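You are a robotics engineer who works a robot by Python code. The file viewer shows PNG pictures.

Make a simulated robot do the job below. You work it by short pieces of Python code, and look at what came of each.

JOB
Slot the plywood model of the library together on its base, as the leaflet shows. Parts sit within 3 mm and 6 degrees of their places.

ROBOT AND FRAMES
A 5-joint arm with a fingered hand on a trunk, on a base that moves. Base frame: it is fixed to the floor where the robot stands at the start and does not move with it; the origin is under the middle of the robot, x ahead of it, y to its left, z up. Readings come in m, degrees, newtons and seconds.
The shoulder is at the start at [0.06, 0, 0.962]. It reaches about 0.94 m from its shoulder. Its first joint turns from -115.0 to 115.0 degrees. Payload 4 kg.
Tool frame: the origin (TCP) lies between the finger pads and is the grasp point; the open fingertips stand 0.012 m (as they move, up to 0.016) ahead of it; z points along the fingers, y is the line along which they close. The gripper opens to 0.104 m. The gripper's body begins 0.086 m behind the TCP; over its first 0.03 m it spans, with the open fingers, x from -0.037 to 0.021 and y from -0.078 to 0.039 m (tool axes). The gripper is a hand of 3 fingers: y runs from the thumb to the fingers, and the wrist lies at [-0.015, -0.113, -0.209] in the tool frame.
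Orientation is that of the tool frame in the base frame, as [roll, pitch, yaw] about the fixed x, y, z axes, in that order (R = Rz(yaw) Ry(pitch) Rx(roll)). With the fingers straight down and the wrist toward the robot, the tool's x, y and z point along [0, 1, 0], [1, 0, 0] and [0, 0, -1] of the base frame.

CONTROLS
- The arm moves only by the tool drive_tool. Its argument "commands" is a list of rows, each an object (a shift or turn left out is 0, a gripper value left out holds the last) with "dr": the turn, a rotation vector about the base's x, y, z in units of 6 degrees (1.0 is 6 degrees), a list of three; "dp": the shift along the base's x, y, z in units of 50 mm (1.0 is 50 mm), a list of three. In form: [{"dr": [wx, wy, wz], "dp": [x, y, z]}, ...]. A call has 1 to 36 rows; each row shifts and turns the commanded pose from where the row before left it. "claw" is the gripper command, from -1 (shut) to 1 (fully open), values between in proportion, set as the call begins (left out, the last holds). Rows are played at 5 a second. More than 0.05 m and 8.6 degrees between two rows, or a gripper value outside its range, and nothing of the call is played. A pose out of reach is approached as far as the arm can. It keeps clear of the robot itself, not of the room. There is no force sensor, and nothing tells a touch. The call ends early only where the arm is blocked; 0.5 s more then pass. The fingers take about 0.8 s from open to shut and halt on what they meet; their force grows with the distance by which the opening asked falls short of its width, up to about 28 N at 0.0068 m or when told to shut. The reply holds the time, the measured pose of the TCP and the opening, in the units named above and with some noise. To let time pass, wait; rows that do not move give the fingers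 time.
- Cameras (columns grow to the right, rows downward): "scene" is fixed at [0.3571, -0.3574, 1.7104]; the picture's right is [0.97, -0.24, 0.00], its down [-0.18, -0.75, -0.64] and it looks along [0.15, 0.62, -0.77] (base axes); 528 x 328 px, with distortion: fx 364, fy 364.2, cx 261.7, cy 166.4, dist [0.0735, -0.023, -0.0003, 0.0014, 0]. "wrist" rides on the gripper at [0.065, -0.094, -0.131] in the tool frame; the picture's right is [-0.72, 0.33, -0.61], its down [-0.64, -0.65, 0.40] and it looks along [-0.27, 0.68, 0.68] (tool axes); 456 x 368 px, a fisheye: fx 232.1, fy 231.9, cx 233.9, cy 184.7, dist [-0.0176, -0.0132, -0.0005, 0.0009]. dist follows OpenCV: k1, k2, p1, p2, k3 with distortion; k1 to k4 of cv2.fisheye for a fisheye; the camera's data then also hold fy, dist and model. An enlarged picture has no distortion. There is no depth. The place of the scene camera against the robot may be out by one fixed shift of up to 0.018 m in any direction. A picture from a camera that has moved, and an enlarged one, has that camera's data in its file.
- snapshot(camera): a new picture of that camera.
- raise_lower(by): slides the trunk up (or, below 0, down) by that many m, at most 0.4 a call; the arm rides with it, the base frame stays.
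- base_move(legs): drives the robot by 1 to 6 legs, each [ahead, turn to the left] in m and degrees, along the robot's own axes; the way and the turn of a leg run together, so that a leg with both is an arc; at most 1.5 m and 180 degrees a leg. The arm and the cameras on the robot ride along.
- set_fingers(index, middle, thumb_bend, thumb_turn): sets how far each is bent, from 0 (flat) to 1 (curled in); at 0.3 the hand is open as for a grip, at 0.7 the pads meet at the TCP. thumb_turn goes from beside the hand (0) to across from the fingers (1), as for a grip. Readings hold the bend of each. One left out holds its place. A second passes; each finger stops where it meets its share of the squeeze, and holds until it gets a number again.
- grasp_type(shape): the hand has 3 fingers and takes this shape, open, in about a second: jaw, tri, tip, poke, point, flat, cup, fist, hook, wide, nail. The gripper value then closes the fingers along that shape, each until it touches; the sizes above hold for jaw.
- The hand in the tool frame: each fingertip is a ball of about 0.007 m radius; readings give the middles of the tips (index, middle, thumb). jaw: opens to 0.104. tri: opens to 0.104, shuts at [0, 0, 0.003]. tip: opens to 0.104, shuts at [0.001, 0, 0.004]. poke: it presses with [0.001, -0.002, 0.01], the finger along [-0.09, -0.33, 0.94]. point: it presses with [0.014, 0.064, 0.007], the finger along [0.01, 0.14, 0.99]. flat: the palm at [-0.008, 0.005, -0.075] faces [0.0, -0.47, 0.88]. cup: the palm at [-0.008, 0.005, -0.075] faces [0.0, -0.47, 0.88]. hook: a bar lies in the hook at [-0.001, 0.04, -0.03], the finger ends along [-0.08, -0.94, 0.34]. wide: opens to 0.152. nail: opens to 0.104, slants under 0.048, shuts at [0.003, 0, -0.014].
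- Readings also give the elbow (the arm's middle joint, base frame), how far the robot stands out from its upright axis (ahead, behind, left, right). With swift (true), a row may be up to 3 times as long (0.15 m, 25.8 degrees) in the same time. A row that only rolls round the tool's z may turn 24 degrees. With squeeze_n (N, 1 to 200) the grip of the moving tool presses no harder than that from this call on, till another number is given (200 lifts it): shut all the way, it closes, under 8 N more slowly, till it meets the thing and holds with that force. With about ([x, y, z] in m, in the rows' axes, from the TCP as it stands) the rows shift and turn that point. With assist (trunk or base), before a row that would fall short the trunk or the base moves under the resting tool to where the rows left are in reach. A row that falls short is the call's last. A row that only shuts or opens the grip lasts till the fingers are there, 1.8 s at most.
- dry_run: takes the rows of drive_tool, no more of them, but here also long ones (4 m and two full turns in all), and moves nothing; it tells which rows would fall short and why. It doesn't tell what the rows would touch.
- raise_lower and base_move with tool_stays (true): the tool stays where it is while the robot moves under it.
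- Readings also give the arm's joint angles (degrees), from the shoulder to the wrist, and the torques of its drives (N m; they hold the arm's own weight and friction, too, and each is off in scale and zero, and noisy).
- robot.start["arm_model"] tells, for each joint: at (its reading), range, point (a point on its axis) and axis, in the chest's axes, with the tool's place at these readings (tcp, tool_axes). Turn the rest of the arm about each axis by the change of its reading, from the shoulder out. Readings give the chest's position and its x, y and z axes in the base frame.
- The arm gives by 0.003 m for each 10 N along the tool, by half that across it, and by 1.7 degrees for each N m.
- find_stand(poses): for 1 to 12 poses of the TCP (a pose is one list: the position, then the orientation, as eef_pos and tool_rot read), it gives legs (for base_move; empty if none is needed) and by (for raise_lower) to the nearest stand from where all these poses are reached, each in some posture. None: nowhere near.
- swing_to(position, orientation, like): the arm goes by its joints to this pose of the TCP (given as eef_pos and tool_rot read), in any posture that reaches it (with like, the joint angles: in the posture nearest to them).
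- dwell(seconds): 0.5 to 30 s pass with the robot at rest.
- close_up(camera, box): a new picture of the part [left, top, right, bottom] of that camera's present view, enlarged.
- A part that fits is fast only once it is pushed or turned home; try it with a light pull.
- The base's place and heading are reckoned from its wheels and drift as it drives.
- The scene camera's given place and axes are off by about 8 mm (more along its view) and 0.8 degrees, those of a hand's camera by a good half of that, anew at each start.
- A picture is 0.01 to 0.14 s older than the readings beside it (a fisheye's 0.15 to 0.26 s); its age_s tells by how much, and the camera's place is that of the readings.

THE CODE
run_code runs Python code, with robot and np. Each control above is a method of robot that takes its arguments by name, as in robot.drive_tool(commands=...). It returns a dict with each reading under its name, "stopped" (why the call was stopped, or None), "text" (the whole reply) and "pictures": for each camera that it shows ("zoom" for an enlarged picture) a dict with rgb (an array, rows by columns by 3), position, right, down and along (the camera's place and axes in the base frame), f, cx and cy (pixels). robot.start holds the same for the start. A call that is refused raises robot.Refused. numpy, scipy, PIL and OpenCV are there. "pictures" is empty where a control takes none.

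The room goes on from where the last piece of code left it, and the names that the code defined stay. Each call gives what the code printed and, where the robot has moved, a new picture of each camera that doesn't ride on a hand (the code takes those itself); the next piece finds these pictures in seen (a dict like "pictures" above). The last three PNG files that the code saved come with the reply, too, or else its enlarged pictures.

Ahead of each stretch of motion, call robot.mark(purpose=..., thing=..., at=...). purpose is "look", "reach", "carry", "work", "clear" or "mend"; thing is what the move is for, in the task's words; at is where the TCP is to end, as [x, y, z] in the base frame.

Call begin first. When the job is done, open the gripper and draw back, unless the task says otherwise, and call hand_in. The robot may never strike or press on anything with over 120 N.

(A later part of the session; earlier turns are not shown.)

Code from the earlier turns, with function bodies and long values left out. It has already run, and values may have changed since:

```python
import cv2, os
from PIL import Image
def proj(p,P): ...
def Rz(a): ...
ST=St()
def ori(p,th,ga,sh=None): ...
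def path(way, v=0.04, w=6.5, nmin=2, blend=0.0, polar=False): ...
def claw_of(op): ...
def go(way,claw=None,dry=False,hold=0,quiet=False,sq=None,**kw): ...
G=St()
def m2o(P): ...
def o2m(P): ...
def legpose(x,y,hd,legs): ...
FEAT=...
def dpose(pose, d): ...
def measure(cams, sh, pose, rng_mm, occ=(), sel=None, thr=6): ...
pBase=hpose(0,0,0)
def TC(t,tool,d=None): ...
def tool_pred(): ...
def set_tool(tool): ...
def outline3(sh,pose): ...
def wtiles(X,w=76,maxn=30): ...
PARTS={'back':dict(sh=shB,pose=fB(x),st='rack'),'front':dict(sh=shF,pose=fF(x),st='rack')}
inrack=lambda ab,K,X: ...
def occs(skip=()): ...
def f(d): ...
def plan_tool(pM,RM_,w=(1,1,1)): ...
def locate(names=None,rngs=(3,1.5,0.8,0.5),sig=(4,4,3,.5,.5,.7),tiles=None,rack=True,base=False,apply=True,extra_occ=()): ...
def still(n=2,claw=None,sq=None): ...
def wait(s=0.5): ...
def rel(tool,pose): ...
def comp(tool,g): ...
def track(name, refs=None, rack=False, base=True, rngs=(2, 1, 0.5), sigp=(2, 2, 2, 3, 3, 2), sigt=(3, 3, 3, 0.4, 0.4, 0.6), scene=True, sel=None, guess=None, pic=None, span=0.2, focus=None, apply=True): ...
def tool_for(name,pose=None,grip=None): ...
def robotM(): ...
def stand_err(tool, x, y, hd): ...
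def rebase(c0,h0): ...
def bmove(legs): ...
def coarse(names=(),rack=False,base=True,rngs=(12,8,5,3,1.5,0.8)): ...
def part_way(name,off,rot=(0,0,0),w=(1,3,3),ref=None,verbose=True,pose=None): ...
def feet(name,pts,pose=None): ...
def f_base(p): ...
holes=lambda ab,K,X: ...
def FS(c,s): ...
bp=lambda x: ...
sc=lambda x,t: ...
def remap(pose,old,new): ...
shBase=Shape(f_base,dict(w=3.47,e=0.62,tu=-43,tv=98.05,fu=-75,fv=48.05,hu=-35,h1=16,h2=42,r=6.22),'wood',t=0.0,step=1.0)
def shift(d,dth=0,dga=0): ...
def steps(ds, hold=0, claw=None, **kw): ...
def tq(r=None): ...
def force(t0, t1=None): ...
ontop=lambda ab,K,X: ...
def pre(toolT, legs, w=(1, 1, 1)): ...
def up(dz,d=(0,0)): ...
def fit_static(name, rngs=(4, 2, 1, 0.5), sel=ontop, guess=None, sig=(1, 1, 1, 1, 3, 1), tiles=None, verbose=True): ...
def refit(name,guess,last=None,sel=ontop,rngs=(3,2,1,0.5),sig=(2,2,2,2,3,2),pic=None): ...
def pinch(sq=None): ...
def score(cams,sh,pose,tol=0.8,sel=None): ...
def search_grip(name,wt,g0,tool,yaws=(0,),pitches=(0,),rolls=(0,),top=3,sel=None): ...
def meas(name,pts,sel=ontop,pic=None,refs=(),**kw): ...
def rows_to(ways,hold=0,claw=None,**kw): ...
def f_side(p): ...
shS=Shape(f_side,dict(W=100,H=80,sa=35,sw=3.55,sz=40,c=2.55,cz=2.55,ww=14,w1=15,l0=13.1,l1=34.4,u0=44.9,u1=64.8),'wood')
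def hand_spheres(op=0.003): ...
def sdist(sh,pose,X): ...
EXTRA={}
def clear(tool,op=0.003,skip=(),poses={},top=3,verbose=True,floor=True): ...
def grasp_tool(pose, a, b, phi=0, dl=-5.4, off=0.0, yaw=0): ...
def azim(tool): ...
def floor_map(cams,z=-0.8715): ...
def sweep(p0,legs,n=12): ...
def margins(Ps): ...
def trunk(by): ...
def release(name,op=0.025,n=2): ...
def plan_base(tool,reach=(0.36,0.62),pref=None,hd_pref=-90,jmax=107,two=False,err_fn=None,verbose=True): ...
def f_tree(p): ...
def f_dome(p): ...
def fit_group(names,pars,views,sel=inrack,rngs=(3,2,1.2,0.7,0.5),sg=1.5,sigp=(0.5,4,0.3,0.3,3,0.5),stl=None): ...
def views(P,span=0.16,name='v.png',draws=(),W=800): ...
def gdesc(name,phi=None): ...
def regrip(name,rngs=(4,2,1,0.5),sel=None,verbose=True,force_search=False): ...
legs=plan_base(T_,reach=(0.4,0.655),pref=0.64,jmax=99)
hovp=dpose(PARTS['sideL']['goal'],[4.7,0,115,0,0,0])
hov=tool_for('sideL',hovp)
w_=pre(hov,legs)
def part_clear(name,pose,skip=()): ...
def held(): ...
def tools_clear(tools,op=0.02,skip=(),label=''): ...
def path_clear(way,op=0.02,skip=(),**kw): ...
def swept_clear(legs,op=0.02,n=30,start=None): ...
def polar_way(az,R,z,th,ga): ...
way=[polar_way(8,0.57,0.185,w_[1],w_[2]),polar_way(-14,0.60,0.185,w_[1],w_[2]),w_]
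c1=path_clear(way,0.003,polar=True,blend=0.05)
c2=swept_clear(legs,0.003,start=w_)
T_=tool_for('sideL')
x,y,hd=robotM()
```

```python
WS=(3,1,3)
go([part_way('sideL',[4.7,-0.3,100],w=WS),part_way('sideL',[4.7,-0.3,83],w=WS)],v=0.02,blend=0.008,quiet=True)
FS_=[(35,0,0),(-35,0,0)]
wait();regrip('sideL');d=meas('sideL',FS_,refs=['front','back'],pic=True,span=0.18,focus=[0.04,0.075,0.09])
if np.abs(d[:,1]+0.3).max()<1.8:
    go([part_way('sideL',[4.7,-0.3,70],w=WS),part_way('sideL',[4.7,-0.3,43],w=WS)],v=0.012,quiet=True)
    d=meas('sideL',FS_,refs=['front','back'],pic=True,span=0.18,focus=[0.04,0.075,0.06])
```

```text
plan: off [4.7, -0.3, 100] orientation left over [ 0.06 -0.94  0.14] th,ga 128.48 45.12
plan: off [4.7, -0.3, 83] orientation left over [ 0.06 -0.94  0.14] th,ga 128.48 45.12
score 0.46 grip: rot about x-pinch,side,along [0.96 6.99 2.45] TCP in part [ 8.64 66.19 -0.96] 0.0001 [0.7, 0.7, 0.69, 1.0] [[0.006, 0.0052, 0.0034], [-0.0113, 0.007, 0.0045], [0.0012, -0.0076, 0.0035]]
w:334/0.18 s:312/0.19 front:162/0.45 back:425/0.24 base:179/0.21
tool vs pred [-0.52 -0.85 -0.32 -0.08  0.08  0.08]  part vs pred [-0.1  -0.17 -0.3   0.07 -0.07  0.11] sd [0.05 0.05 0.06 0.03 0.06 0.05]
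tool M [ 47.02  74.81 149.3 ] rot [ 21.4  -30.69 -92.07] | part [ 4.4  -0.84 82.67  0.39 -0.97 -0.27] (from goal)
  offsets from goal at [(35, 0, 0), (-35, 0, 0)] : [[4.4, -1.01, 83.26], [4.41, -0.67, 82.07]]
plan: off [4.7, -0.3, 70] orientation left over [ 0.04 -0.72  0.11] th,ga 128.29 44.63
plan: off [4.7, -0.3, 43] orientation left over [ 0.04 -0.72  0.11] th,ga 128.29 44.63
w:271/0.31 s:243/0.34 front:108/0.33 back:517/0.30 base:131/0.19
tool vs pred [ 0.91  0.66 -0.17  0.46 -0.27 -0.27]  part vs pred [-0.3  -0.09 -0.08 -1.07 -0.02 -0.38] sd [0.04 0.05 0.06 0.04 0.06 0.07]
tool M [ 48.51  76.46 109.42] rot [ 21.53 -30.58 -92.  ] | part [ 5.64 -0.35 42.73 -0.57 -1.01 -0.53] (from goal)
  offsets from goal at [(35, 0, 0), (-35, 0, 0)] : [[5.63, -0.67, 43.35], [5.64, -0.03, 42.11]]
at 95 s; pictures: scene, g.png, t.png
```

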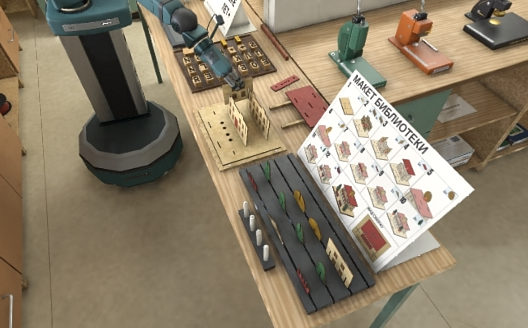

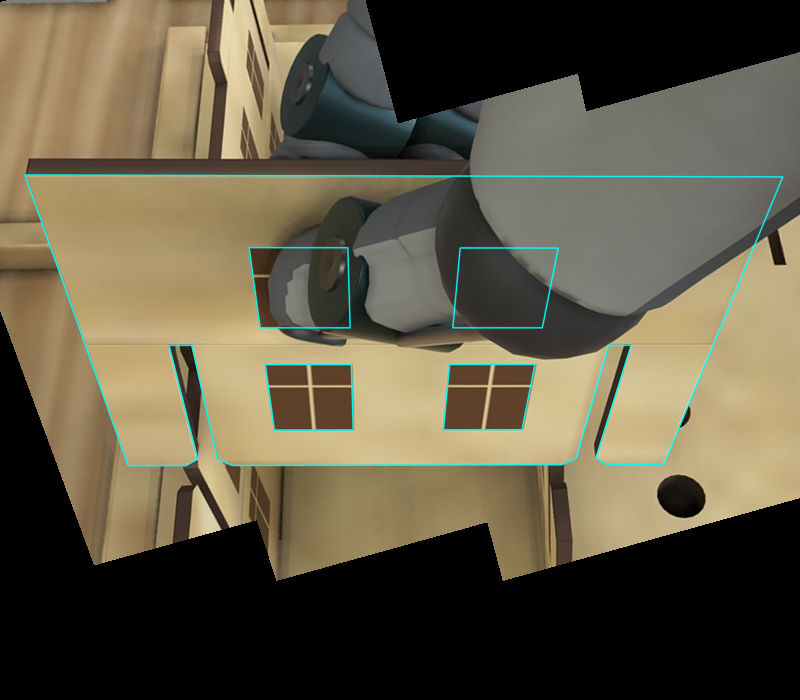

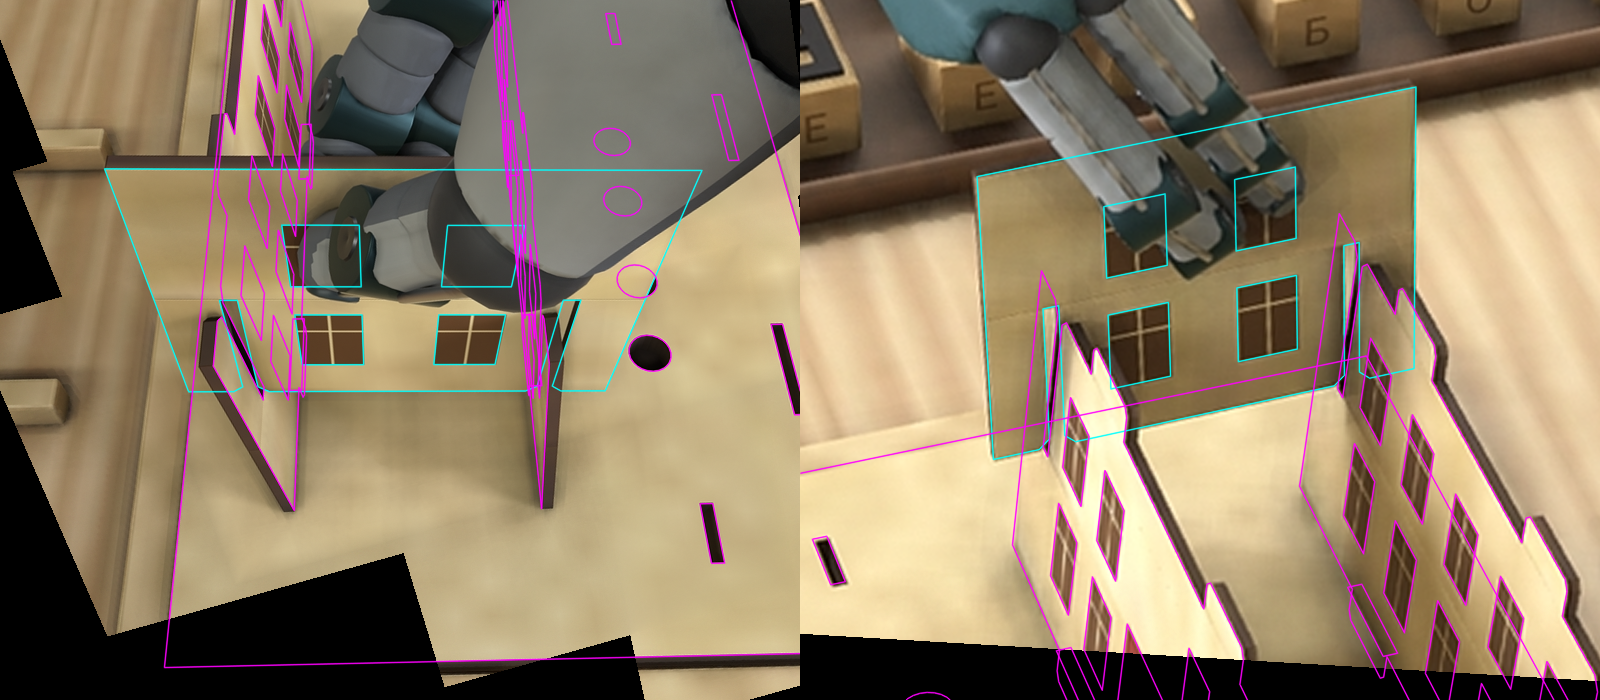

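```python
t0=tq()
rows_to([part_way('sideL',[u_,-0.2,z_],w=WS,verbose=False) for u_,z_ in((4.4,40.5),(4.0,37.5),(3.0,35),(1.8,32),(0.8,28),(0.3,23),(0.1,18))])
for n in('front','back'):PARTS[n]['pose']=dpose(PARTS[n]['goal'],[0,0,0,0,0.5,0])
d=meas('sideL',FS_,refs=[],pic='raw',span=0.22,focus=[0.04,0.06,0.05]);print(force(t0));gdesc('sideL')
fit_static('front',rngs=(6,4,2,1,0.5));fit_static('back',rngs=(6,4,2,1,0.5));
tl_=tool_pred()
for dz in(0,6,10,14,18):clear((tl_[0],tl_[1]-[0,0,dz/1000]),0.014,skip=['sideL'],top=2)
```

```text
w:194/0.25 s:176/0.29 base:116/0.20
tool vs pred [-1.45 -1.27  0.01  0.23  0.22 -0.1 ]  part vs pred [-0.06  0.19  0.35  0.75 -0.6  -0.32] sd [0.06 0.13 0.17 0.06 0.09 0.09]
tool M [43.02 74.78 84.52] rot [ 20.96 -28.71 -92.04] | part [-0.98 -0.08 18.29  0.96 -0.09 -0.45] (from goal)
  offsets from goal at [(35, 0, 0), (-35, 0, 0)] : [[-0.99, -0.35, 18.34], [-0.98, 0.2, 18.24]]
[0.1 0.2 0. ]
grip: rot about x-pinch,side,along [1.65 6.49 2.07] TCP in part [ 9.1  66.2  -1.04] 0.0002 [0.7, 0.7, 0.69, 1.0] [[0.0057, 0.0065, 0.0042], [-0.0113, 0.007, 0.0045], [0.0, -0.0066, 0.0022]]
front:656/0.17
front from goal [-0.   -0.44 -0.06  0.05 -1.94  0.13] sd [0.21 0.71 0.66 0.15 0.07 0.03]
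back:650/0.11
back from goal [ 0.06 -0.53 -0.28  0.06 -2.03  0.09] sd [0.26 0.7  0.65 0.14 0.07 0.04]
  clearance [(10.1, 'back', 'index0'), (12.2, 'front', 'middle1')]
  clearance [(8.3, 'front', 'middle1'), (9.2, 'back', 'index0')]
  clearance [(5.7, 'front', 'middle1'), (9.3, 'back', 'index0')]
  clearance [(3.2, 'front', 'middle2'), (9.4, 'back', 'index0')]
  clearance [(0.7, 'front', 'middle2'), (9.6, 'back', 'index0')]
at 98 s; pictures: scene, t.png
```

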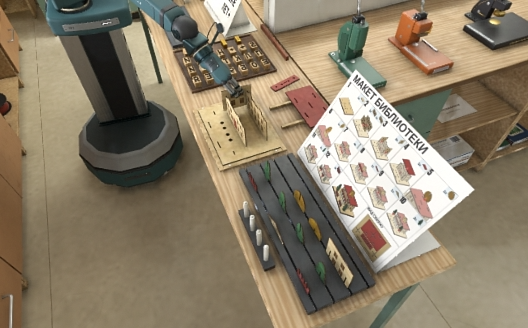

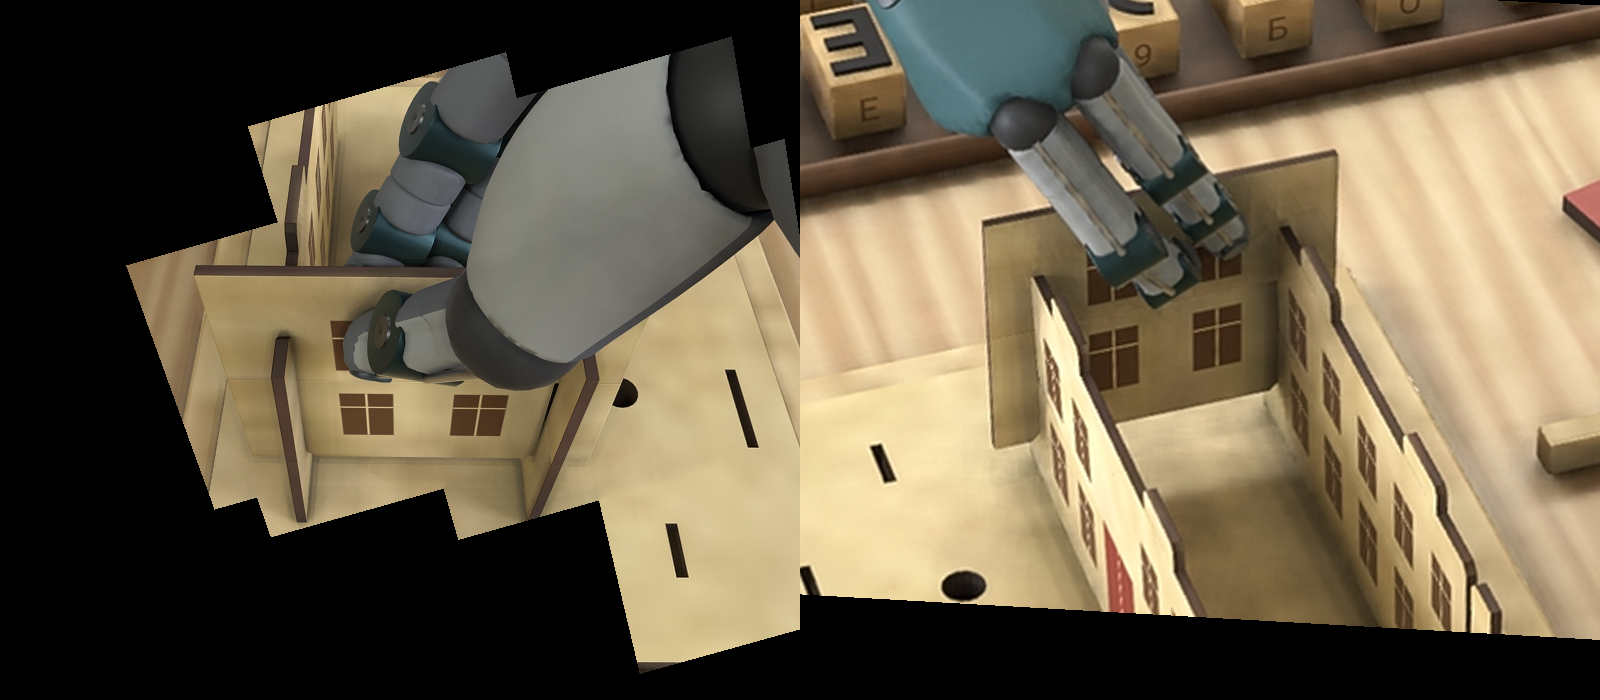

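```python
steps([[0.6,0,-4],[1.2,0,-9],[1.3,0,-13],[1.3,0,-15]],hold=1)
release('side wall',0.014,n=3);PARTS['sideL']['st']='placed';PARTS['sideL']['pose']=PARTS['sideL']['goal']
go([up(30),up(85)],v=0.03,quiet=True);wait()
for n in('front','back'):PARTS[n]['pose']=PARTS[n]['goal']
tool=locate([],rack=False,base=True)
track('sideL',refs=[],sel=ontop,pic='raw',span=0.25,focus=[0.035,0.03,0.04])
for n in('front','back'):fit_static(n,rngs=(3,2,1,0.5))
gS=grasp_tool(PARTS['sideR']['pose'],9,67,33,off=0.0);clear(gS,0.018,skip=['sideR'])
legs=plan_base(gS,pref=0.48,jmax=99,two=True);swept_clear(legs,0.014)
```

```text
base:410/0.09
tool moved vs prediction [-0.66  1.23 -0.21 -0.54 -0.32  0.16] sd [0.32 0.28 0.23 0.1  0.11 0.04] 
 tool in M [ 43.65  76.01 154.3 ] rot [ 20.86 -29.31 -91.61]
w:280/0.18 s:245/0.14 base:145/0.28
tool vs pred [ 1.05 -1.2   0.07  0.38  0.29 -0.2 ]  part vs pred [ 0.26  0.32 -0.14  0.64  0.22  0.21] sd [0.08 0.13 0.22 0.15 0.12 0.09]
tool M [ 44.7   74.8  154.37] rot [ 20.87 -28.84 -91.94] | part [ 0.26  0.32 -0.14  0.64  0.22  0.21] (from goal)
front:676/0.14
front from goal [-0.09 -0.31  0.04  0.03  0.17  0.18] sd [0.21 0.7  0.65 0.13 0.06 0.03]
back:652/0.11
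back from goal [-0.08 -0.3  -0.09  0.1   0.15  0.08] sd [0.26 0.69 0.63 0.13 0.07 0.04]
  clearance [(9.0, 'treeB2', 'thumb0'), (37.9, 'floor', 'middle0'), (69.2, 'domeB', 'index0')]
legs [[1.713, 1.161], [0.0, 25.185]] cost 1.86 from [ -0.377   0.87  -94.865] to [ -0.505  -0.838 -68.519] err,reach,J1 [ -0.002   0.47  -99.005] margins leg/table/back [0.045, 0.039, 0.155]
   drive hand clearance (56.2, [36.0, -38.0, 154.0]) part None largest u 226
at 102 s; pictures: scene, t.png
```

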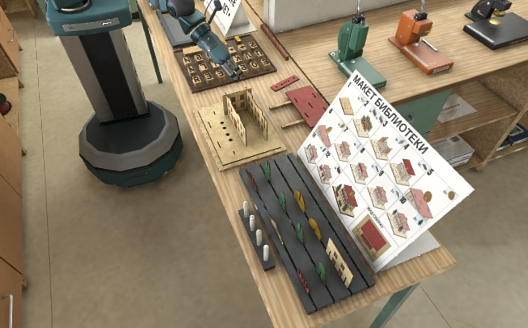

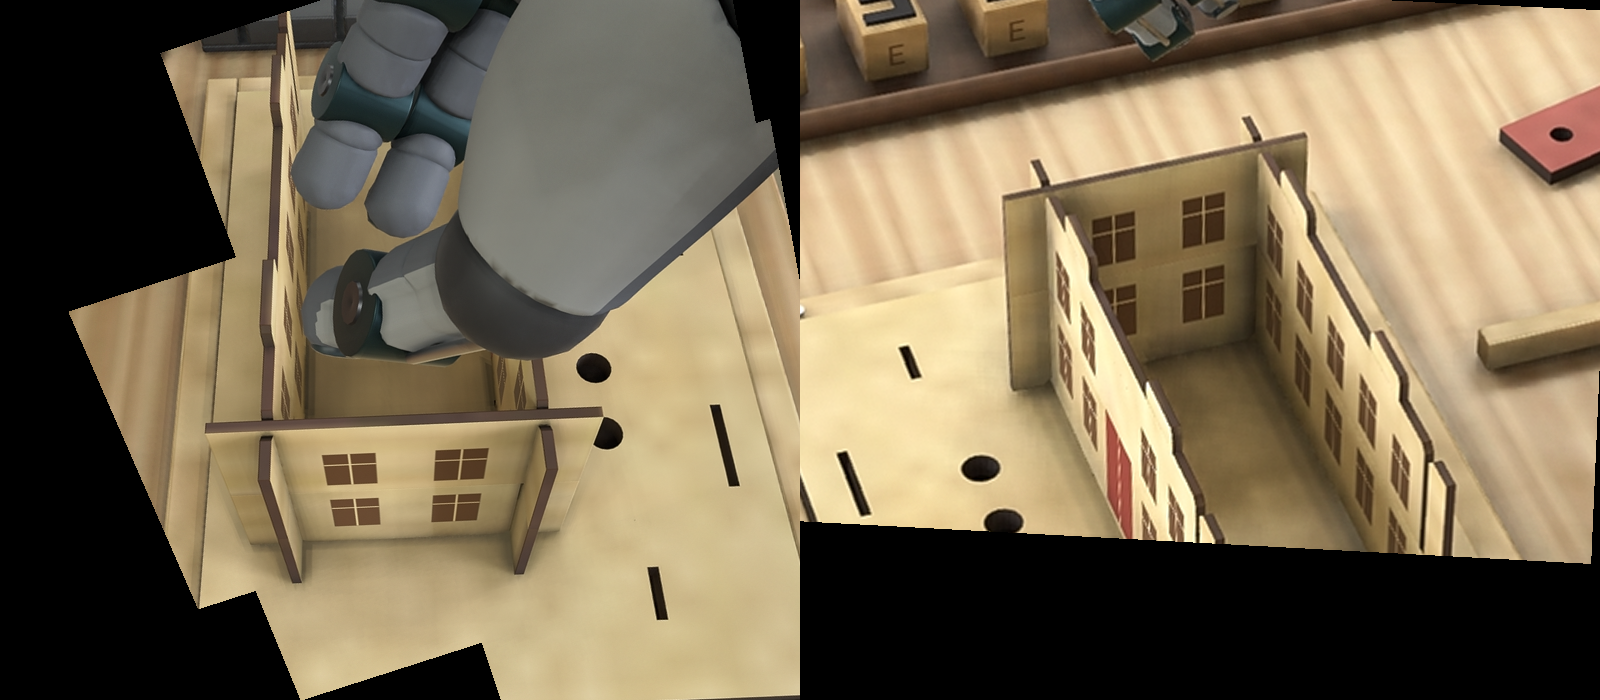

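```python
def split(legs):
    out=[]
    for L,t in legs:
        n=int(np.ceil(abs(L)/1.5-1e-9)) or 1;out+=[(L/n,t/n)]*n
    return out
def coarse(names=(),rack=False,base=True,span=36,pic=None):
    tp0=tool_pred();hd_=[(p['sh'],comp(tp0,p['grip'])) for p in PARTS.values() if p['st']=='held']
    items=[(PARTS[n]['sh'],PARTS[n]['pose'],inrack if PARTS[n]['st']=='rack' else ontop,occs([n])+hd_) for n in names]
    if base:items.append((shBase,pBase,holes,occs()+hd_))
    # wide pictures, then a grid search of the edge response
    X=np.vstack([outline3(s,p)[::4] for s,p,_,_ in items]);X=np.vstack([X+[a*.02,b*.02,0] for a in(-1,1) for b in(-1,1)])
    wt=wtiles(X,w=130,maxn=9);cams=[TC(t,tp0) for t in wt];C=cams[0]['position']
    ds=np.arange(-span,span+.1,1.5);D=np.array([[a,b,0] for a in ds for b in ds])/1000;tot=np.zeros(len(D))
    for sh,pose,sel,oc in items:
        R,t=pose;side=np.sign(((C-t)@R)[2]);Xs=np.c_[sh.ab,np.full(len(sh.ab),side*sh.t/2)]/1000@R.T+t;Nn=np.c_[sh.N,np.zeros(len(Xs))]@R.T
        vis=sel(sh.ab,sh.K,Xs).copy()
        for s2,p2 in oc:vis&=~s2.blocks(p2,C,Xs)
        Xs,Nn=Xs[vis][::3],Nn[vis][::3]
        if not len(Xs):continue
        A=(Xs[None]-D[:,None]).reshape(-1,3);N_=np.tile(Nn,(len(D),1));val=np.zeros(len(A));done=np.zeros(len(A),bool)
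        for c in cams:
            F=cv2.GaussianBlur(c['rgb'].astype(np.float32)@FEAT[sh.mat].astype(np.float32),(0,0),1.5)
            a=proj(c,A-N_*0.0015);b=proj(c,A+N_*0.0015);ok=(a>2).all(1)&(a<453).all(1)&(b>2).all(1)&(b<453).all(1)&~done
            val[ok]=np.clip(F[a[ok,1].round().astype(int),a[ok,0].round().astype(int)]-F[b[ok,1].round().astype(int),b[ok,0].round().astype(int)],-25,45);done|=ok
        tot+=val.reshape(len(D),-1).sum(1)
    k=tot.argmax();far=np.linalg.norm(D-D[k],axis=1)>0.008;print('coarse shift',(D[k]*1000).round(1),'peak %.0f next %.0f'%(tot[k],tot[far].max()))
    set_tool((tp0[0],tp0[1]+D[k]));hd_=[(p['sh'],comp(tool_pred(),p['grip'])) for p in PARTS.values() if p['st']=='held']
    return locate(list(names),rngs=(4,2.5,1.5,0.8),sig=(5,5,1,.2,.2,1),rack=rack,base=base,extra_occ=hd_)
robot.mark(purpose='reach',thing='side wall',at=[float(a) for a in m2o(gS[1])])
bmove(split(legs))
hov=(gS[0],gS[1]+[0,0,0.085]);w_,e=plan_tool(hov[1],hov[0]);print(e)
way=[polar_way(-5,0.66,0.155,w_[1],w_[2]),w_]
if path_clear(way,0.018,polar=True,blend=0.04)>35:
    go(way,polar=True,blend=0.04,v=0.045,w=7,claw=claw_of(0.018));wait()
    tool=coarse(['sideR','treeB2','treeA2','domeB','domeA'],rack=True,base=False)
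    track('sideR',refs=['treeA2','domeB','domeA','treeB1'],rack=True,base=False,sel=inrack,pic=True,span=0.3,focus=[0.04,-0.5,0.04],scene=False)
```

```text
base planned [ -0.5048  -0.838  -68.5189] reckoned [ -0.5077  -0.8237 -68.9375]
t 112.8 p [ 0.8813 -0.8491  1.0255] dp(mm) [-2.84  0.29 -4.42] dR [-0.38 -0.08  0.16] open 0.0137 J [-32.5, 62.6, 34.6, 31.9, 43.1] tq [0.12, -25.89, -9.07, -0.77, -0.14] chest [0.0893, -0.4274, 1.0711]
[-0.5299 -0.2969 -0.7455]
   arm path hand clearance (58.0, [56.0, -536.0, 144.0]) part None largest u 231
t 117.6 p [ 0.6058 -0.0597  1.0153] dp(mm) [-0.11  2.94 -4.33] dR [-0.11 -0.22  0.31] open 0.0171 J [-98.4, 23.2, 106.0, -1.2, 42.2] tq [-0.39, -18.01, -7.65, -0.92, -0.16] chest [0.0893, -0.4273, 1.0711]
coarse shift [-3.  3.  0.] peak 8758 next 2148
sideR:382/0.25 treeB2:167/0.14 treeA2:258/0.26 domeB:118/0.15 domeA:159/0.08 rack:861/0.54
tool moved vs prediction [ 0.52  1.13 -0.81 -0.57 -0.46  1.02] sd [0.05 0.04 0.05 0.02 0.03 0.01] 
 tool in M [  53.1  -532.02  143.27] rot [31.83 -5.75 -1.  ]
w:380/0.09 treeA2:257/0.11 domeB:118/0.18 domeA:159/0.07 treeB1:186/0.10 rack:801/0.60
tool vs pred [ 0.06 -0.03 -0.06  0.02  0.03 -0.  ]  part vs pred [-0.08 -0.06 -0.15  0.04  0.06 -0.02] sd [0.1  0.09 0.19 0.06 0.07 0.05]
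tool M [  53.16 -532.05  143.21] rot [31.85 -5.71 -1.01] | part [  20.32 -470.29   -8.07    0.16    0.2    90.05] (from goal)
at 118 s; pictures: scene, t.png
```

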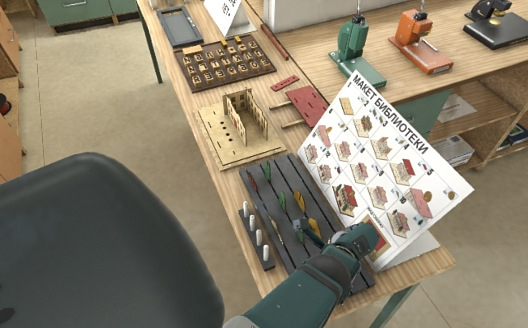

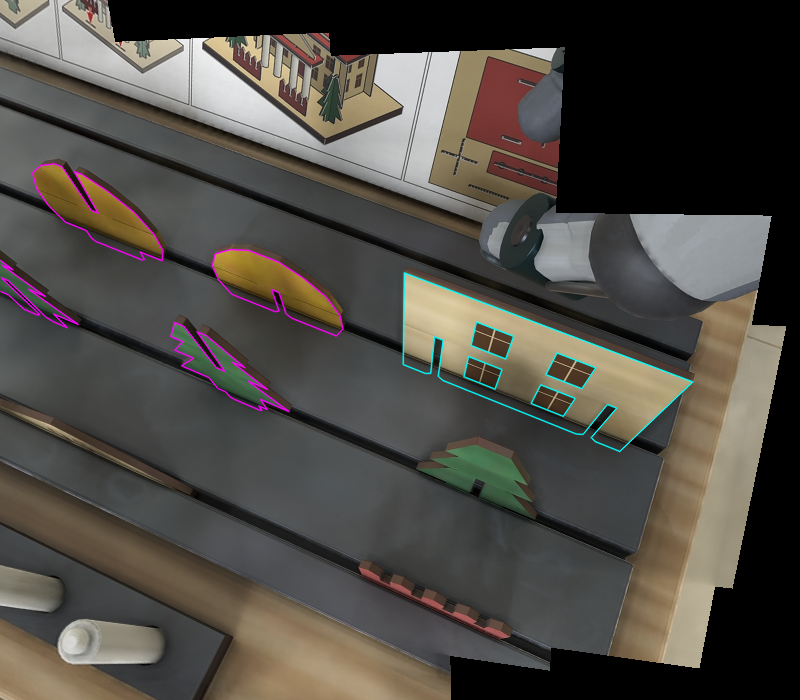

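```python
def descend_to(name,g,op,dz=0.04,comp_r=0.001,refs=(),base=False,rack=True):
    az=np.radians(azim(g)[0]);w2_,e=plan_tool(g[1]-comp_r*np.array([np.cos(az),np.sin(az),0]),g[0]);print('left over',e.round(2))
    way=[(w2_[0]+[0,0,dz],w2_[1],w2_[2]),w2_];path_clear(way,op,skip=[name],blend=0.01)
    go(way,v=0.022,blend=0.01,quiet=True);wait()
    tool=locate([name]+list(refs),base=base,rack=rack);d=(tool[1]-g[1])*1000;print('off',d.round(2));return d
def pinch(name,sq=6,op=0.001):
    still(3,claw=claw_of(op),sq=sq);P=PARTS[name];P['grip']=rel(tool_pred(),P['pose']);P['st']='held';P.pop('score',None)
    print('pinched',ST.r['opening'],ST.r['bend'],ST.r['fingertips'])
gS=grasp_tool(PARTS['sideR']['pose'],9,67,33,off=0.4);PARTS['sideR']['phi']=33
d=descend_to('sideR',gS,0.018,refs=['treeB2','treeA2','domeB'])
if abs(d[0])<1.6:
    pinch('sideR')
    robot.mark(purpose='carry',thing='side wall',at=[float(a) for a in m2o(tool_for('sideR')[1])])
    go([shift([0.3,0,20]),shift([0,0,125])],v=0.03,blend=0.01,quiet=True);wait();PARTS['sideR']['score']=0.6;regrip('sideR')
    T_=tool_for('sideR');print(azim(T_))
    legs=plan_base(T_,reach=(0.4,0.65),pref=0.64,jmax=99)
```

```text
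left over [-0.55 -0.31 -0.78]
   arm path hand clearance (8.4, [55.0, -537.0, 59.0]) part None largest u 55
sideR:217/0.20 treeB2:199/0.32 treeA2:258/0.29 domeB:118/0.30 rack:701/0.90
tool moved vs prediction [-1.2  -1.57  0.7  -0.04 -0.16  0.01] sd [0.02 0.02 0.04 0.02 0.02 0.01] 
 tool in M [  53.92 -538.34   59.63] rot [32.33 -5.71 -2.15]
off [-2.06 -2.08  0.7 ]
at 120 s; pictures: scene, 1161_zoom.png, 1162_zoom.png, 1163_zoom.png
```

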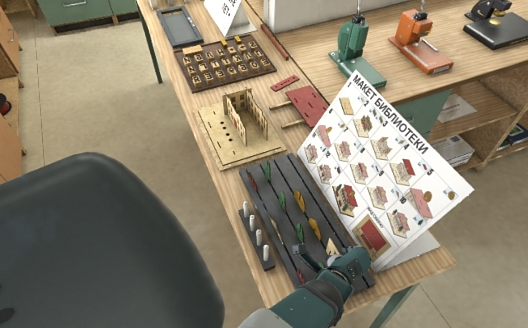

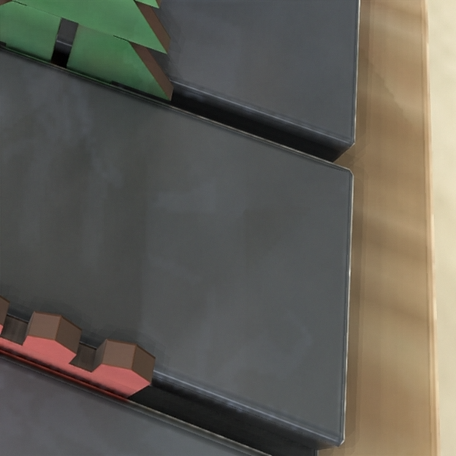

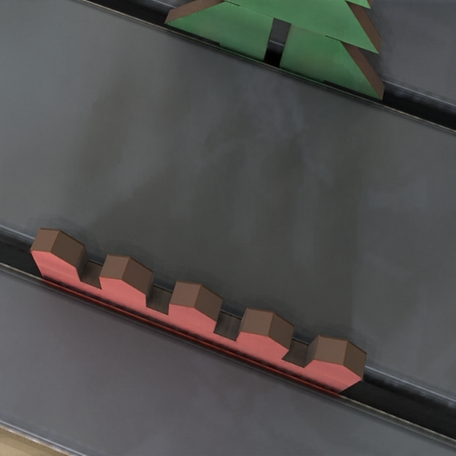

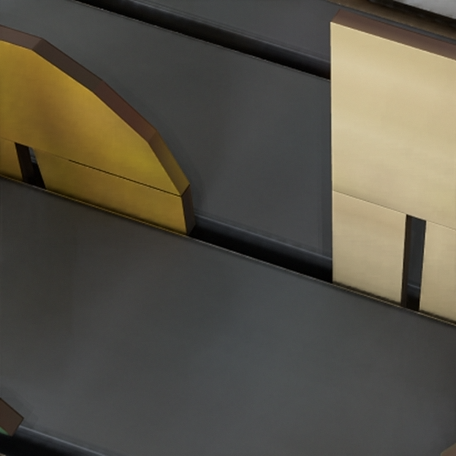

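```python
steps([[1.7,2.0,-0.5]],hold=1)
pinch('sideR')
robot.mark(purpose='carry',thing='side wall',at=[float(a) for a in m2o(tool_for('sideR')[1])])
go([shift([0.3,0,20]),shift([0,0,125])],v=0.03,blend=0.01,quiet=True);wait();PARTS['sideR']['score']=0.6;regrip('sideR')
T_=tool_for('sideR');print(azim(T_))
legs=plan_base(T_,reach=(0.4,0.65),pref=0.64,jmax=99)
hovp=dpose(PARTS['sideR']['goal'],[0,0,115,0,0,0]);hov=tool_for('sideR',hovp)
w_=pre(hov,legs);print(w_,o2m(w_[0]))
way=[polar_way(5,0.64,0.185,w_[1],w_[2]),w_]
c1=path_clear(way,0.003,polar=True,blend=0.05);c2=swept_clear(legs,0.003,start=w_)
```

```text
pinched 0.0 [0.7, 0.7, 0.69, 1.0] [[0.0059, 0.0056, 0.0041], [-0.0121, 0.0046, 0.0046], [-0.0004, -0.009, 0.0032]]
score 0.59 grip: rot about x-pinch,side,along [ 2.88  4.92 -0.5 ] TCP in part [ 9.27 67.12  0.33] 0.0 [0.7, 0.7, 0.69, 1.0] [[0.0059, 0.0056, 0.0041], [-0.0121, 0.0046, 0.0046], [-0.0004, -0.009, 0.0032]]
(np.float64(-60.576288970787004), np.float64(50.101235126705426))
legs [[-0.017, -28.413], [-1.499, 3.349]] cost 1.56 from [ -0.506  -0.831 -67.916] to [ -0.387   0.68  -92.98 ] err,reach,J1 [ -0.001   0.65  -32.544] margins leg/table/back [0.04, 0.04, 0.151]
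(array([ 0.8566, -0.8365,  1.0578]), np.float64(130.0932063721528), np.float64(41.12838901497882)) [ 0.2043 -1.3327  0.1821]
   arm path hand clearance (113.9, [58.0, -540.0, 184.0]) part (66.6, 'treeB2', [58.0, -540.0, 184.0]) largest u 229
   drive hand clearance (87.6, [44.0, -75.0, 182.0]) part (34.3, 'front', [44.0, -75.0, 182.0]) largest u 196
at 125 s; pictures: scene, g.png
```

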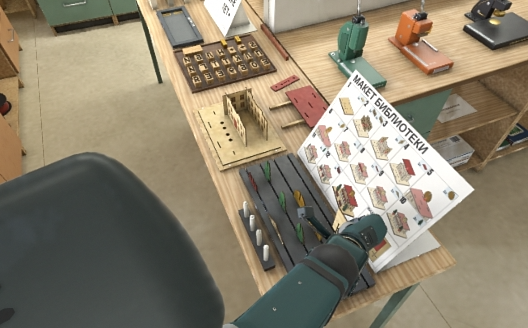

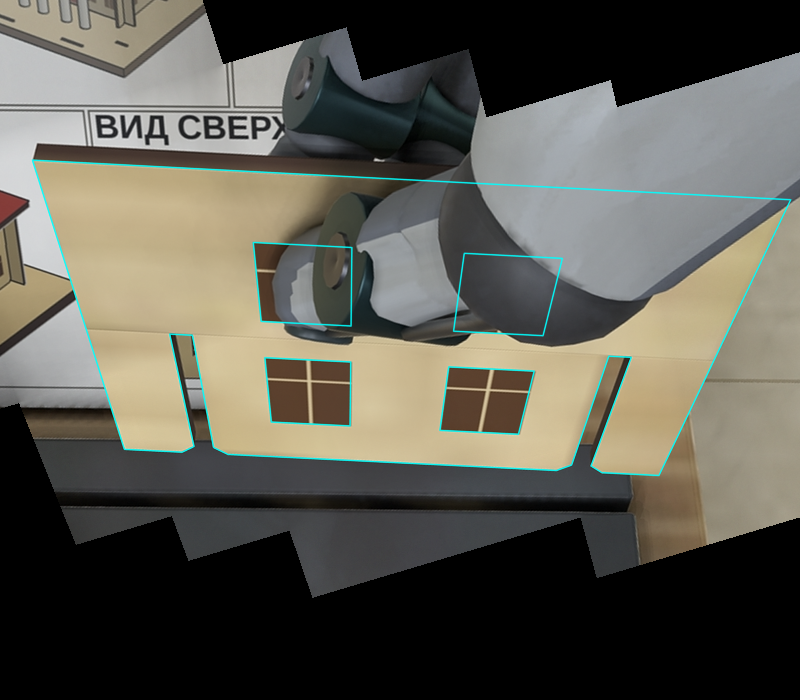

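```python
go(way,polar=True,blend=0.05,v=0.045,w=7,quiet=True)
bmove(split(legs))
tool=coarse(['sideL','back'],span=45)
regrip('sideR')
pose=track('sideR',refs=['front','back','sideL'],pic=True,span=0.3,focus=[0.03,-0.04,0.09])
T_=tool_for('sideR');print(azim(T_),stand_err(T_,*robotM()))
part_way('sideR',[0,0,84],w=WS)
```

```text
base planned [ -0.3868   0.68   -92.9798] reckoned [ -0.384    0.7189 -93.8836]
t 139.1 p [0.5291 0.4232 1.055 ] dp(mm) [ 1.    1.31 -2.83] dR [-0.44  0.16  0.29] open 0.0 J [-32.6, 52.9, 47.4, 29.5, 40.8] tq [0.09, -25.09, -9.11, -0.81, -0.11] chest [0.0173, 1.1258, 1.0715]
coarse shift [15.  9.  0.] peak 4328 next 1823
sideL:99/0.32 back:549/0.67 base:467/0.14
tool moved vs prediction [ 1.22 -0.27  0.58 -0.02  0.45  0.33] sd [0.06 0.09 0.08 0.04 0.02 0.02] 
 tool in M [ 51.34 -34.44 182.7 ] rot [ 19.33 -27.45 -89.22]
score 0.45 grip: rot about x-pinch,side,along [4.47 3.03 2.97] TCP in part [ 9.34 67.51  1.01] 0.0 [0.7, 0.7, 0.69, 1.0] [[0.0047, 0.0038, 0.0041], [-0.0121, 0.0046, 0.0046], [-0.0019, -0.0088, 0.0028]]
w:350/0.25 s:345/0.21 front:507/0.48 back:520/0.45 sideL:154/0.23 base:202/0.13
tool vs pred [-0.63 -1.14  0.6   0.67 -0.18 -0.1 ]  part vs pred [-0.03  0.    0.    0.03  0.03 -0.  ] sd [0.03 0.04 0.06 0.03 0.04 0.05]
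tool M [ 50.71 -35.59 183.3 ] rot [ 19.98 -27.1  -89.49] | part [  7.84  36.88 115.65  -2.84  -1.25   1.29] (from goal)
(np.float64(-62.24191280990722), np.float64(46.40995076186157)) (np.float64(0.7901237788897504), np.float64(0.6908385409800346), np.float64(-30.70139923448204))
plan: off [0, 0, 84] orientation left over [-0.03  0.59 -0.08] th,ga 133.43 40.73
at 139 s; pictures: scene, g.png, t.png
```

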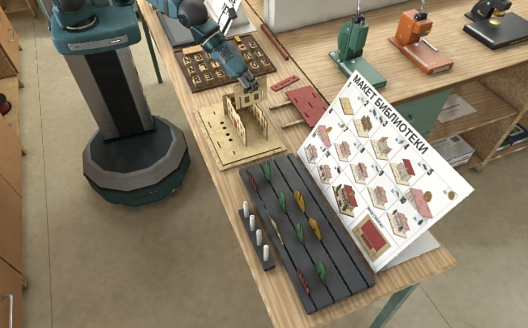

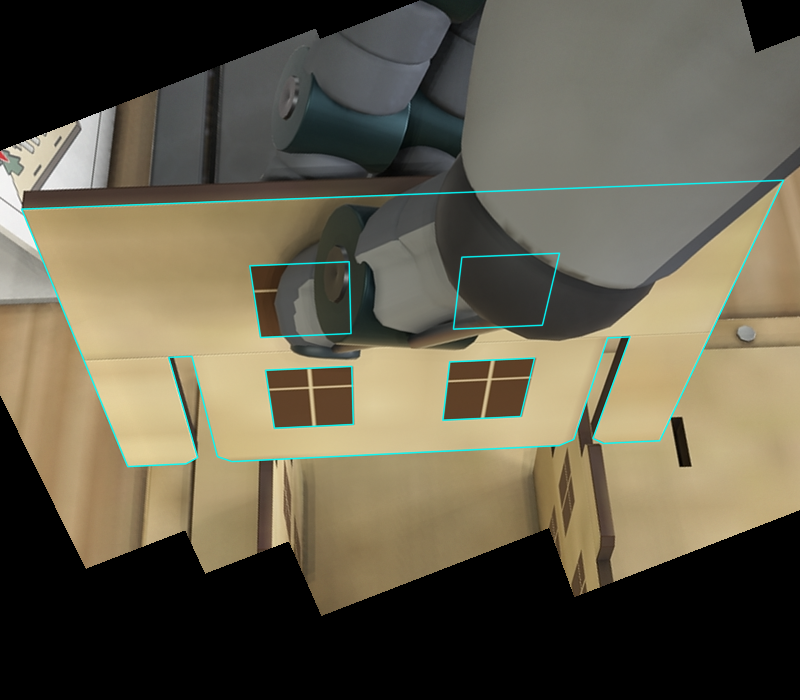

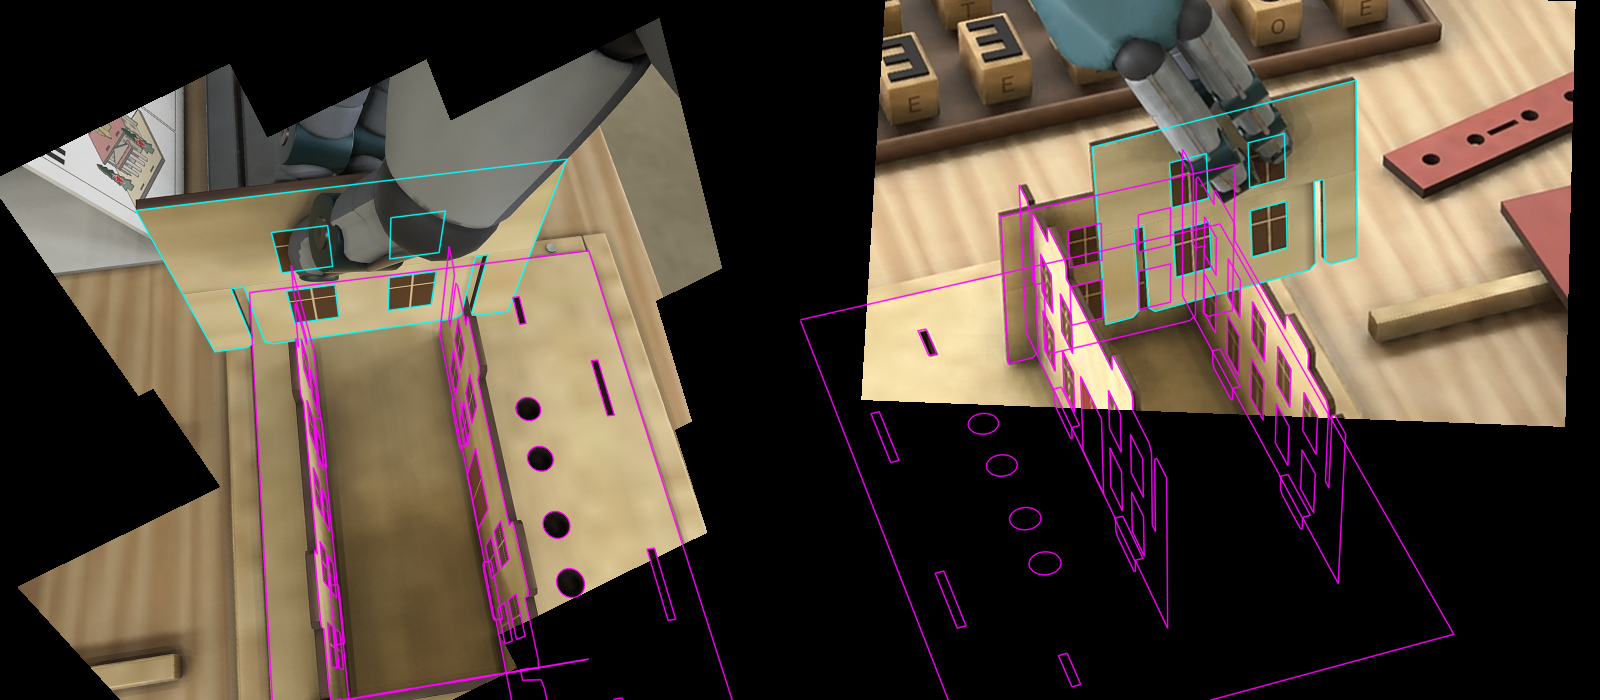

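```python
_measure=measure
def measure(cams,sh,pose,rng_mm,occ=(),sel=None,thr=6):
    C=cams[0]['position'];n=pose[0][:,2]
    def s2(ab,K,X):
        d=X-C;ok=np.abs(d@n)/np.linalg.norm(d,axis=1)>0.13
        return ok if sel is None else ok&sel(ab,K,X)
    return _measure(cams,sh,pose,rng_mm,occ,s2,thr)
bmove([(0.025,0)])
tool=coarse(['sideL'],span=12)
regrip('sideR')
go([part_way('sideR',[0,-0.3,104],w=WS),part_way('sideR',[0,-0.3,83],w=WS)],v=0.02,blend=0.008,quiet=True)
wait();regrip('sideR');d=meas('sideR',FS_,refs=['front','back','sideL'],pic=True,span=0.18,focus=[0.04,-0.075,0.09])
if np.abs(d[:,1]+0.3).max()<1.8:
    go([part_way('sideR',[0,-0.3,70],w=WS),part_way('sideR',[0,-0.3,43],w=WS)],v=0.012,quiet=True)
    d=meas('sideR',FS_,refs=['front','back','sideL'],pic=True,span=0.18,focus=[0.04,-0.075,0.06])
```

```text
base planned [ -0.3731   0.6998 -93.6508] reckoned [ -0.3726   0.7016 -93.645 ]
t 140.8 p [0.5315 0.4002 1.0566] dp(mm) [ 1.63  1.36 -1.23] dR [-0.44  0.16  0.28] open 0.0 J [-32.6, 52.9, 47.4, 29.5, 40.8] tq [-0.03, -25.0, -8.98, -0.82, -0.12] chest [0.019, 1.1027, 1.0713]
coarse shift [-1.5  0.   0. ] peak 2321 next 848
sideL:0/0.00 base:523/0.05
tool moved vs prediction [ 0.92  0.28 -0.45 -0.41 -0.05  0.14] sd [0.35 0.22 0.14 0.07 0.1  0.02] 
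 tool in M [ 49.11 -58.4  182.85] rot [ 19.73 -27.41 -89.23]
score 0.45 grip: rot about x-pinch,side,along [4.62 3.36 2.32] TCP in part [ 9.27 67.48  0.72] 0.0 [0.7, 0.7, 0.69, 1.0] [[0.0047, 0.0038, 0.0041], [-0.0121, 0.0046, 0.0046], [-0.0019, -0.0088, 0.0028]]
plan: off [0, -0.3, 104] orientation left over [ 0.01 -0.21  0.03] th,ga 133.06 41.32
plan: off [0, -0.3, 83] orientation left over [ 0.01 -0.21  0.03] th,ga 133.06 41.32
score 0.44 grip: rot about x-pinch,side,along [4.69 3.48 2.35] TCP in part [ 9.32 67.41  0.76] 0.0 [0.7, 0.7, 0.69, 1.0] [[0.0047, 0.0038, 0.0041], [-0.0121, 0.0046, 0.0046], [-0.0019, -0.0088, 0.0028]]
w:334/0.19 s:368/0.20 front:425/0.48 back:0/0.00 sideL:0/0.00 base:164/0.17
tool vs pred [ 1.21 -0.55  0.07  0.15 -0.01 -0.03]  part vs pred [ 0.45  0.09  0.03 -0.16  0.54 -1.49] sd [0.03 0.04 0.07 0.04 0.04 0.05]
tool M [ 45.23 -76.57 150.59] rot [ 20.68 -24.49 -91.18] | part [ 1.1  -0.37 83.24  0.09  0.23 -1.4 ] (from goal)
  offsets from goal at [(35, 0, 0), (-35, 0, 0)] : [[1.09, -1.23, 83.1], [1.11, 0.48, 83.39]]
plan: off [0, -0.3, 70] orientation left over [-0.09  1.51 -0.2 ] th,ga 133.51 39.66
plan: off [0, -0.3, 43] orientation left over [-0.09  1.51 -0.2 ] th,ga 133.51 39.66
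w:239/0.35 s:294/0.38 front:352/0.39 back:58/0.50 sideL:0/0.00 base:127/0.46
tool vs pred [-0.8   0.84 -1.11 -0.15  0.34  0.16]  part vs pred [ 0.17  0.21  0.34  0.2  -0.44 -1.11] sd [0.04 0.06 0.08 0.05 0.06 0.06]
tool M [ 44.84 -75.26 109.01] rot [ 19.36 -23.18 -89.95] | part [-0.51  0.98 42.21 -0.03  1.41 -1.14] (from goal)
  offsets from goal at [(35, 0, 0), (-35, 0, 0)] : [[-0.52, 0.28, 41.34], [-0.49, 1.68, 43.07]]
at 145 s; pictures: scene, g.png, t.png
```

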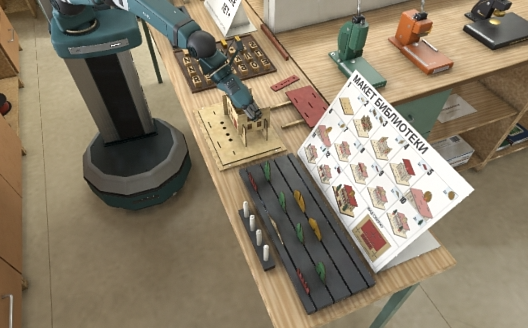

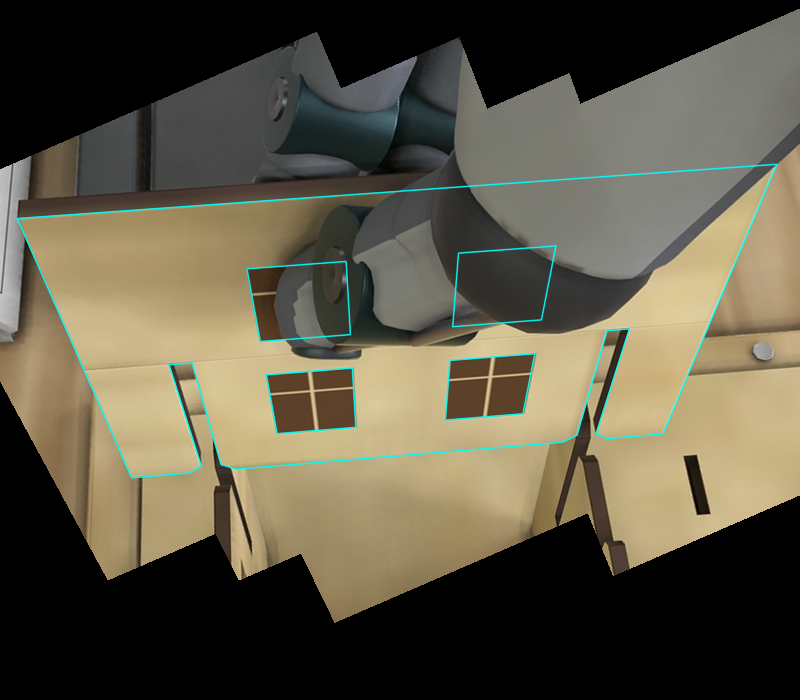

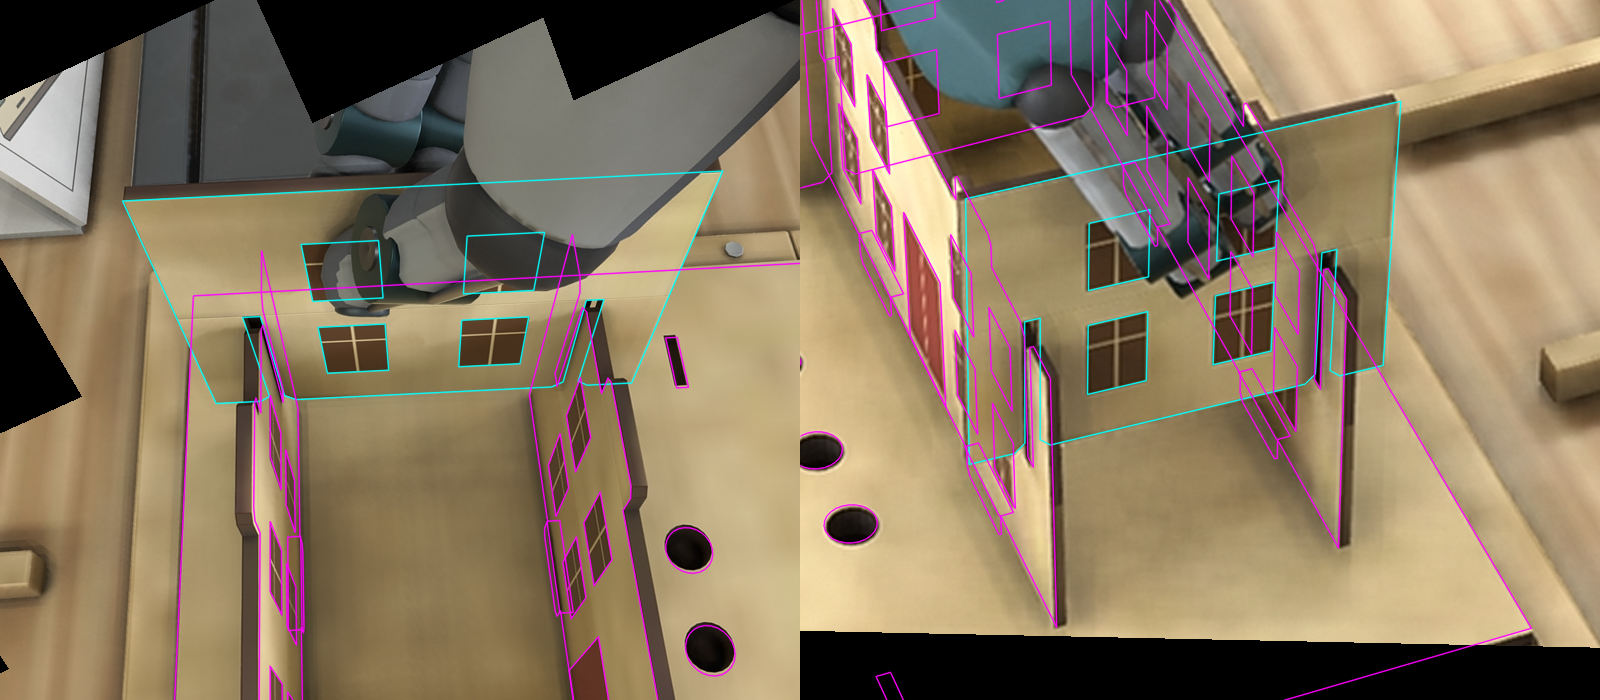

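```python
t0=tq()
steps([[0.4,-1.2,-0.5],[0.4,-1.2,-3],[0.4,-1.2,-6],[0.4,-1.2,-10],[0.2,-1.2,-15],[0,-1.2,-21]])
d=meas('sideR',FS_,refs=['front'],pic='raw',span=0.2,focus=[0.04,-0.06,0.05]);print(force(t0));gdesc('sideR')
tl_=tool_pred()
for dz in(0,10,14,18):clear((tl_[0],tl_[1]-[0,0,dz/1000]),0.014,skip=['sideR'],top=2)
```

```text
w:182/0.30 s:210/0.26 front:344/0.37 base:176/0.92
tool vs pred [ 1.31 -0.34 -0.91  0.17  0.17 -0.07]  part vs pred [-0.31  0.27  0.49  0.22  0.84  0.92] sd [0.04 0.06 0.09 0.05 0.06 0.07]
tool M [ 46.15 -76.8   87.1 ] rot [ 19.34 -22.94 -90.12] | part [-0.7  -0.   20.99  0.33  2.43 -0.33] (from goal)
  offsets from goal at [(35, 0, 0), (-35, 0, 0)] : [[-0.73, -0.2, 19.51], [-0.67, 0.2, 22.48]]
[0.1 0.1 0.2]
grip: rot about x-pinch,side,along [3.72 2.82 0.81] TCP in part [ 9.05 66.56  1.35] 0.0 [0.7, 0.71, 0.69, 1.0] [[0.007, 0.0035, 0.0039], [-0.0111, 0.0034, 0.0041], [0.0001, -0.0107, 0.0027]]
  clearance [(10.1, 'back', 'index0'), (23.0, 'front', 'middle1')]
  clearance [(8.5, 'back', 'index0'), (19.1, 'front', 'middle1')]
  clearance [(8.5, 'back', 'index0'), (17.9, 'front', 'middle1')]
  clearance [(8.5, 'back', 'index0'), (16.9, 'front', 'middle1')]
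at 147 s; pictures: scene, t.png
```

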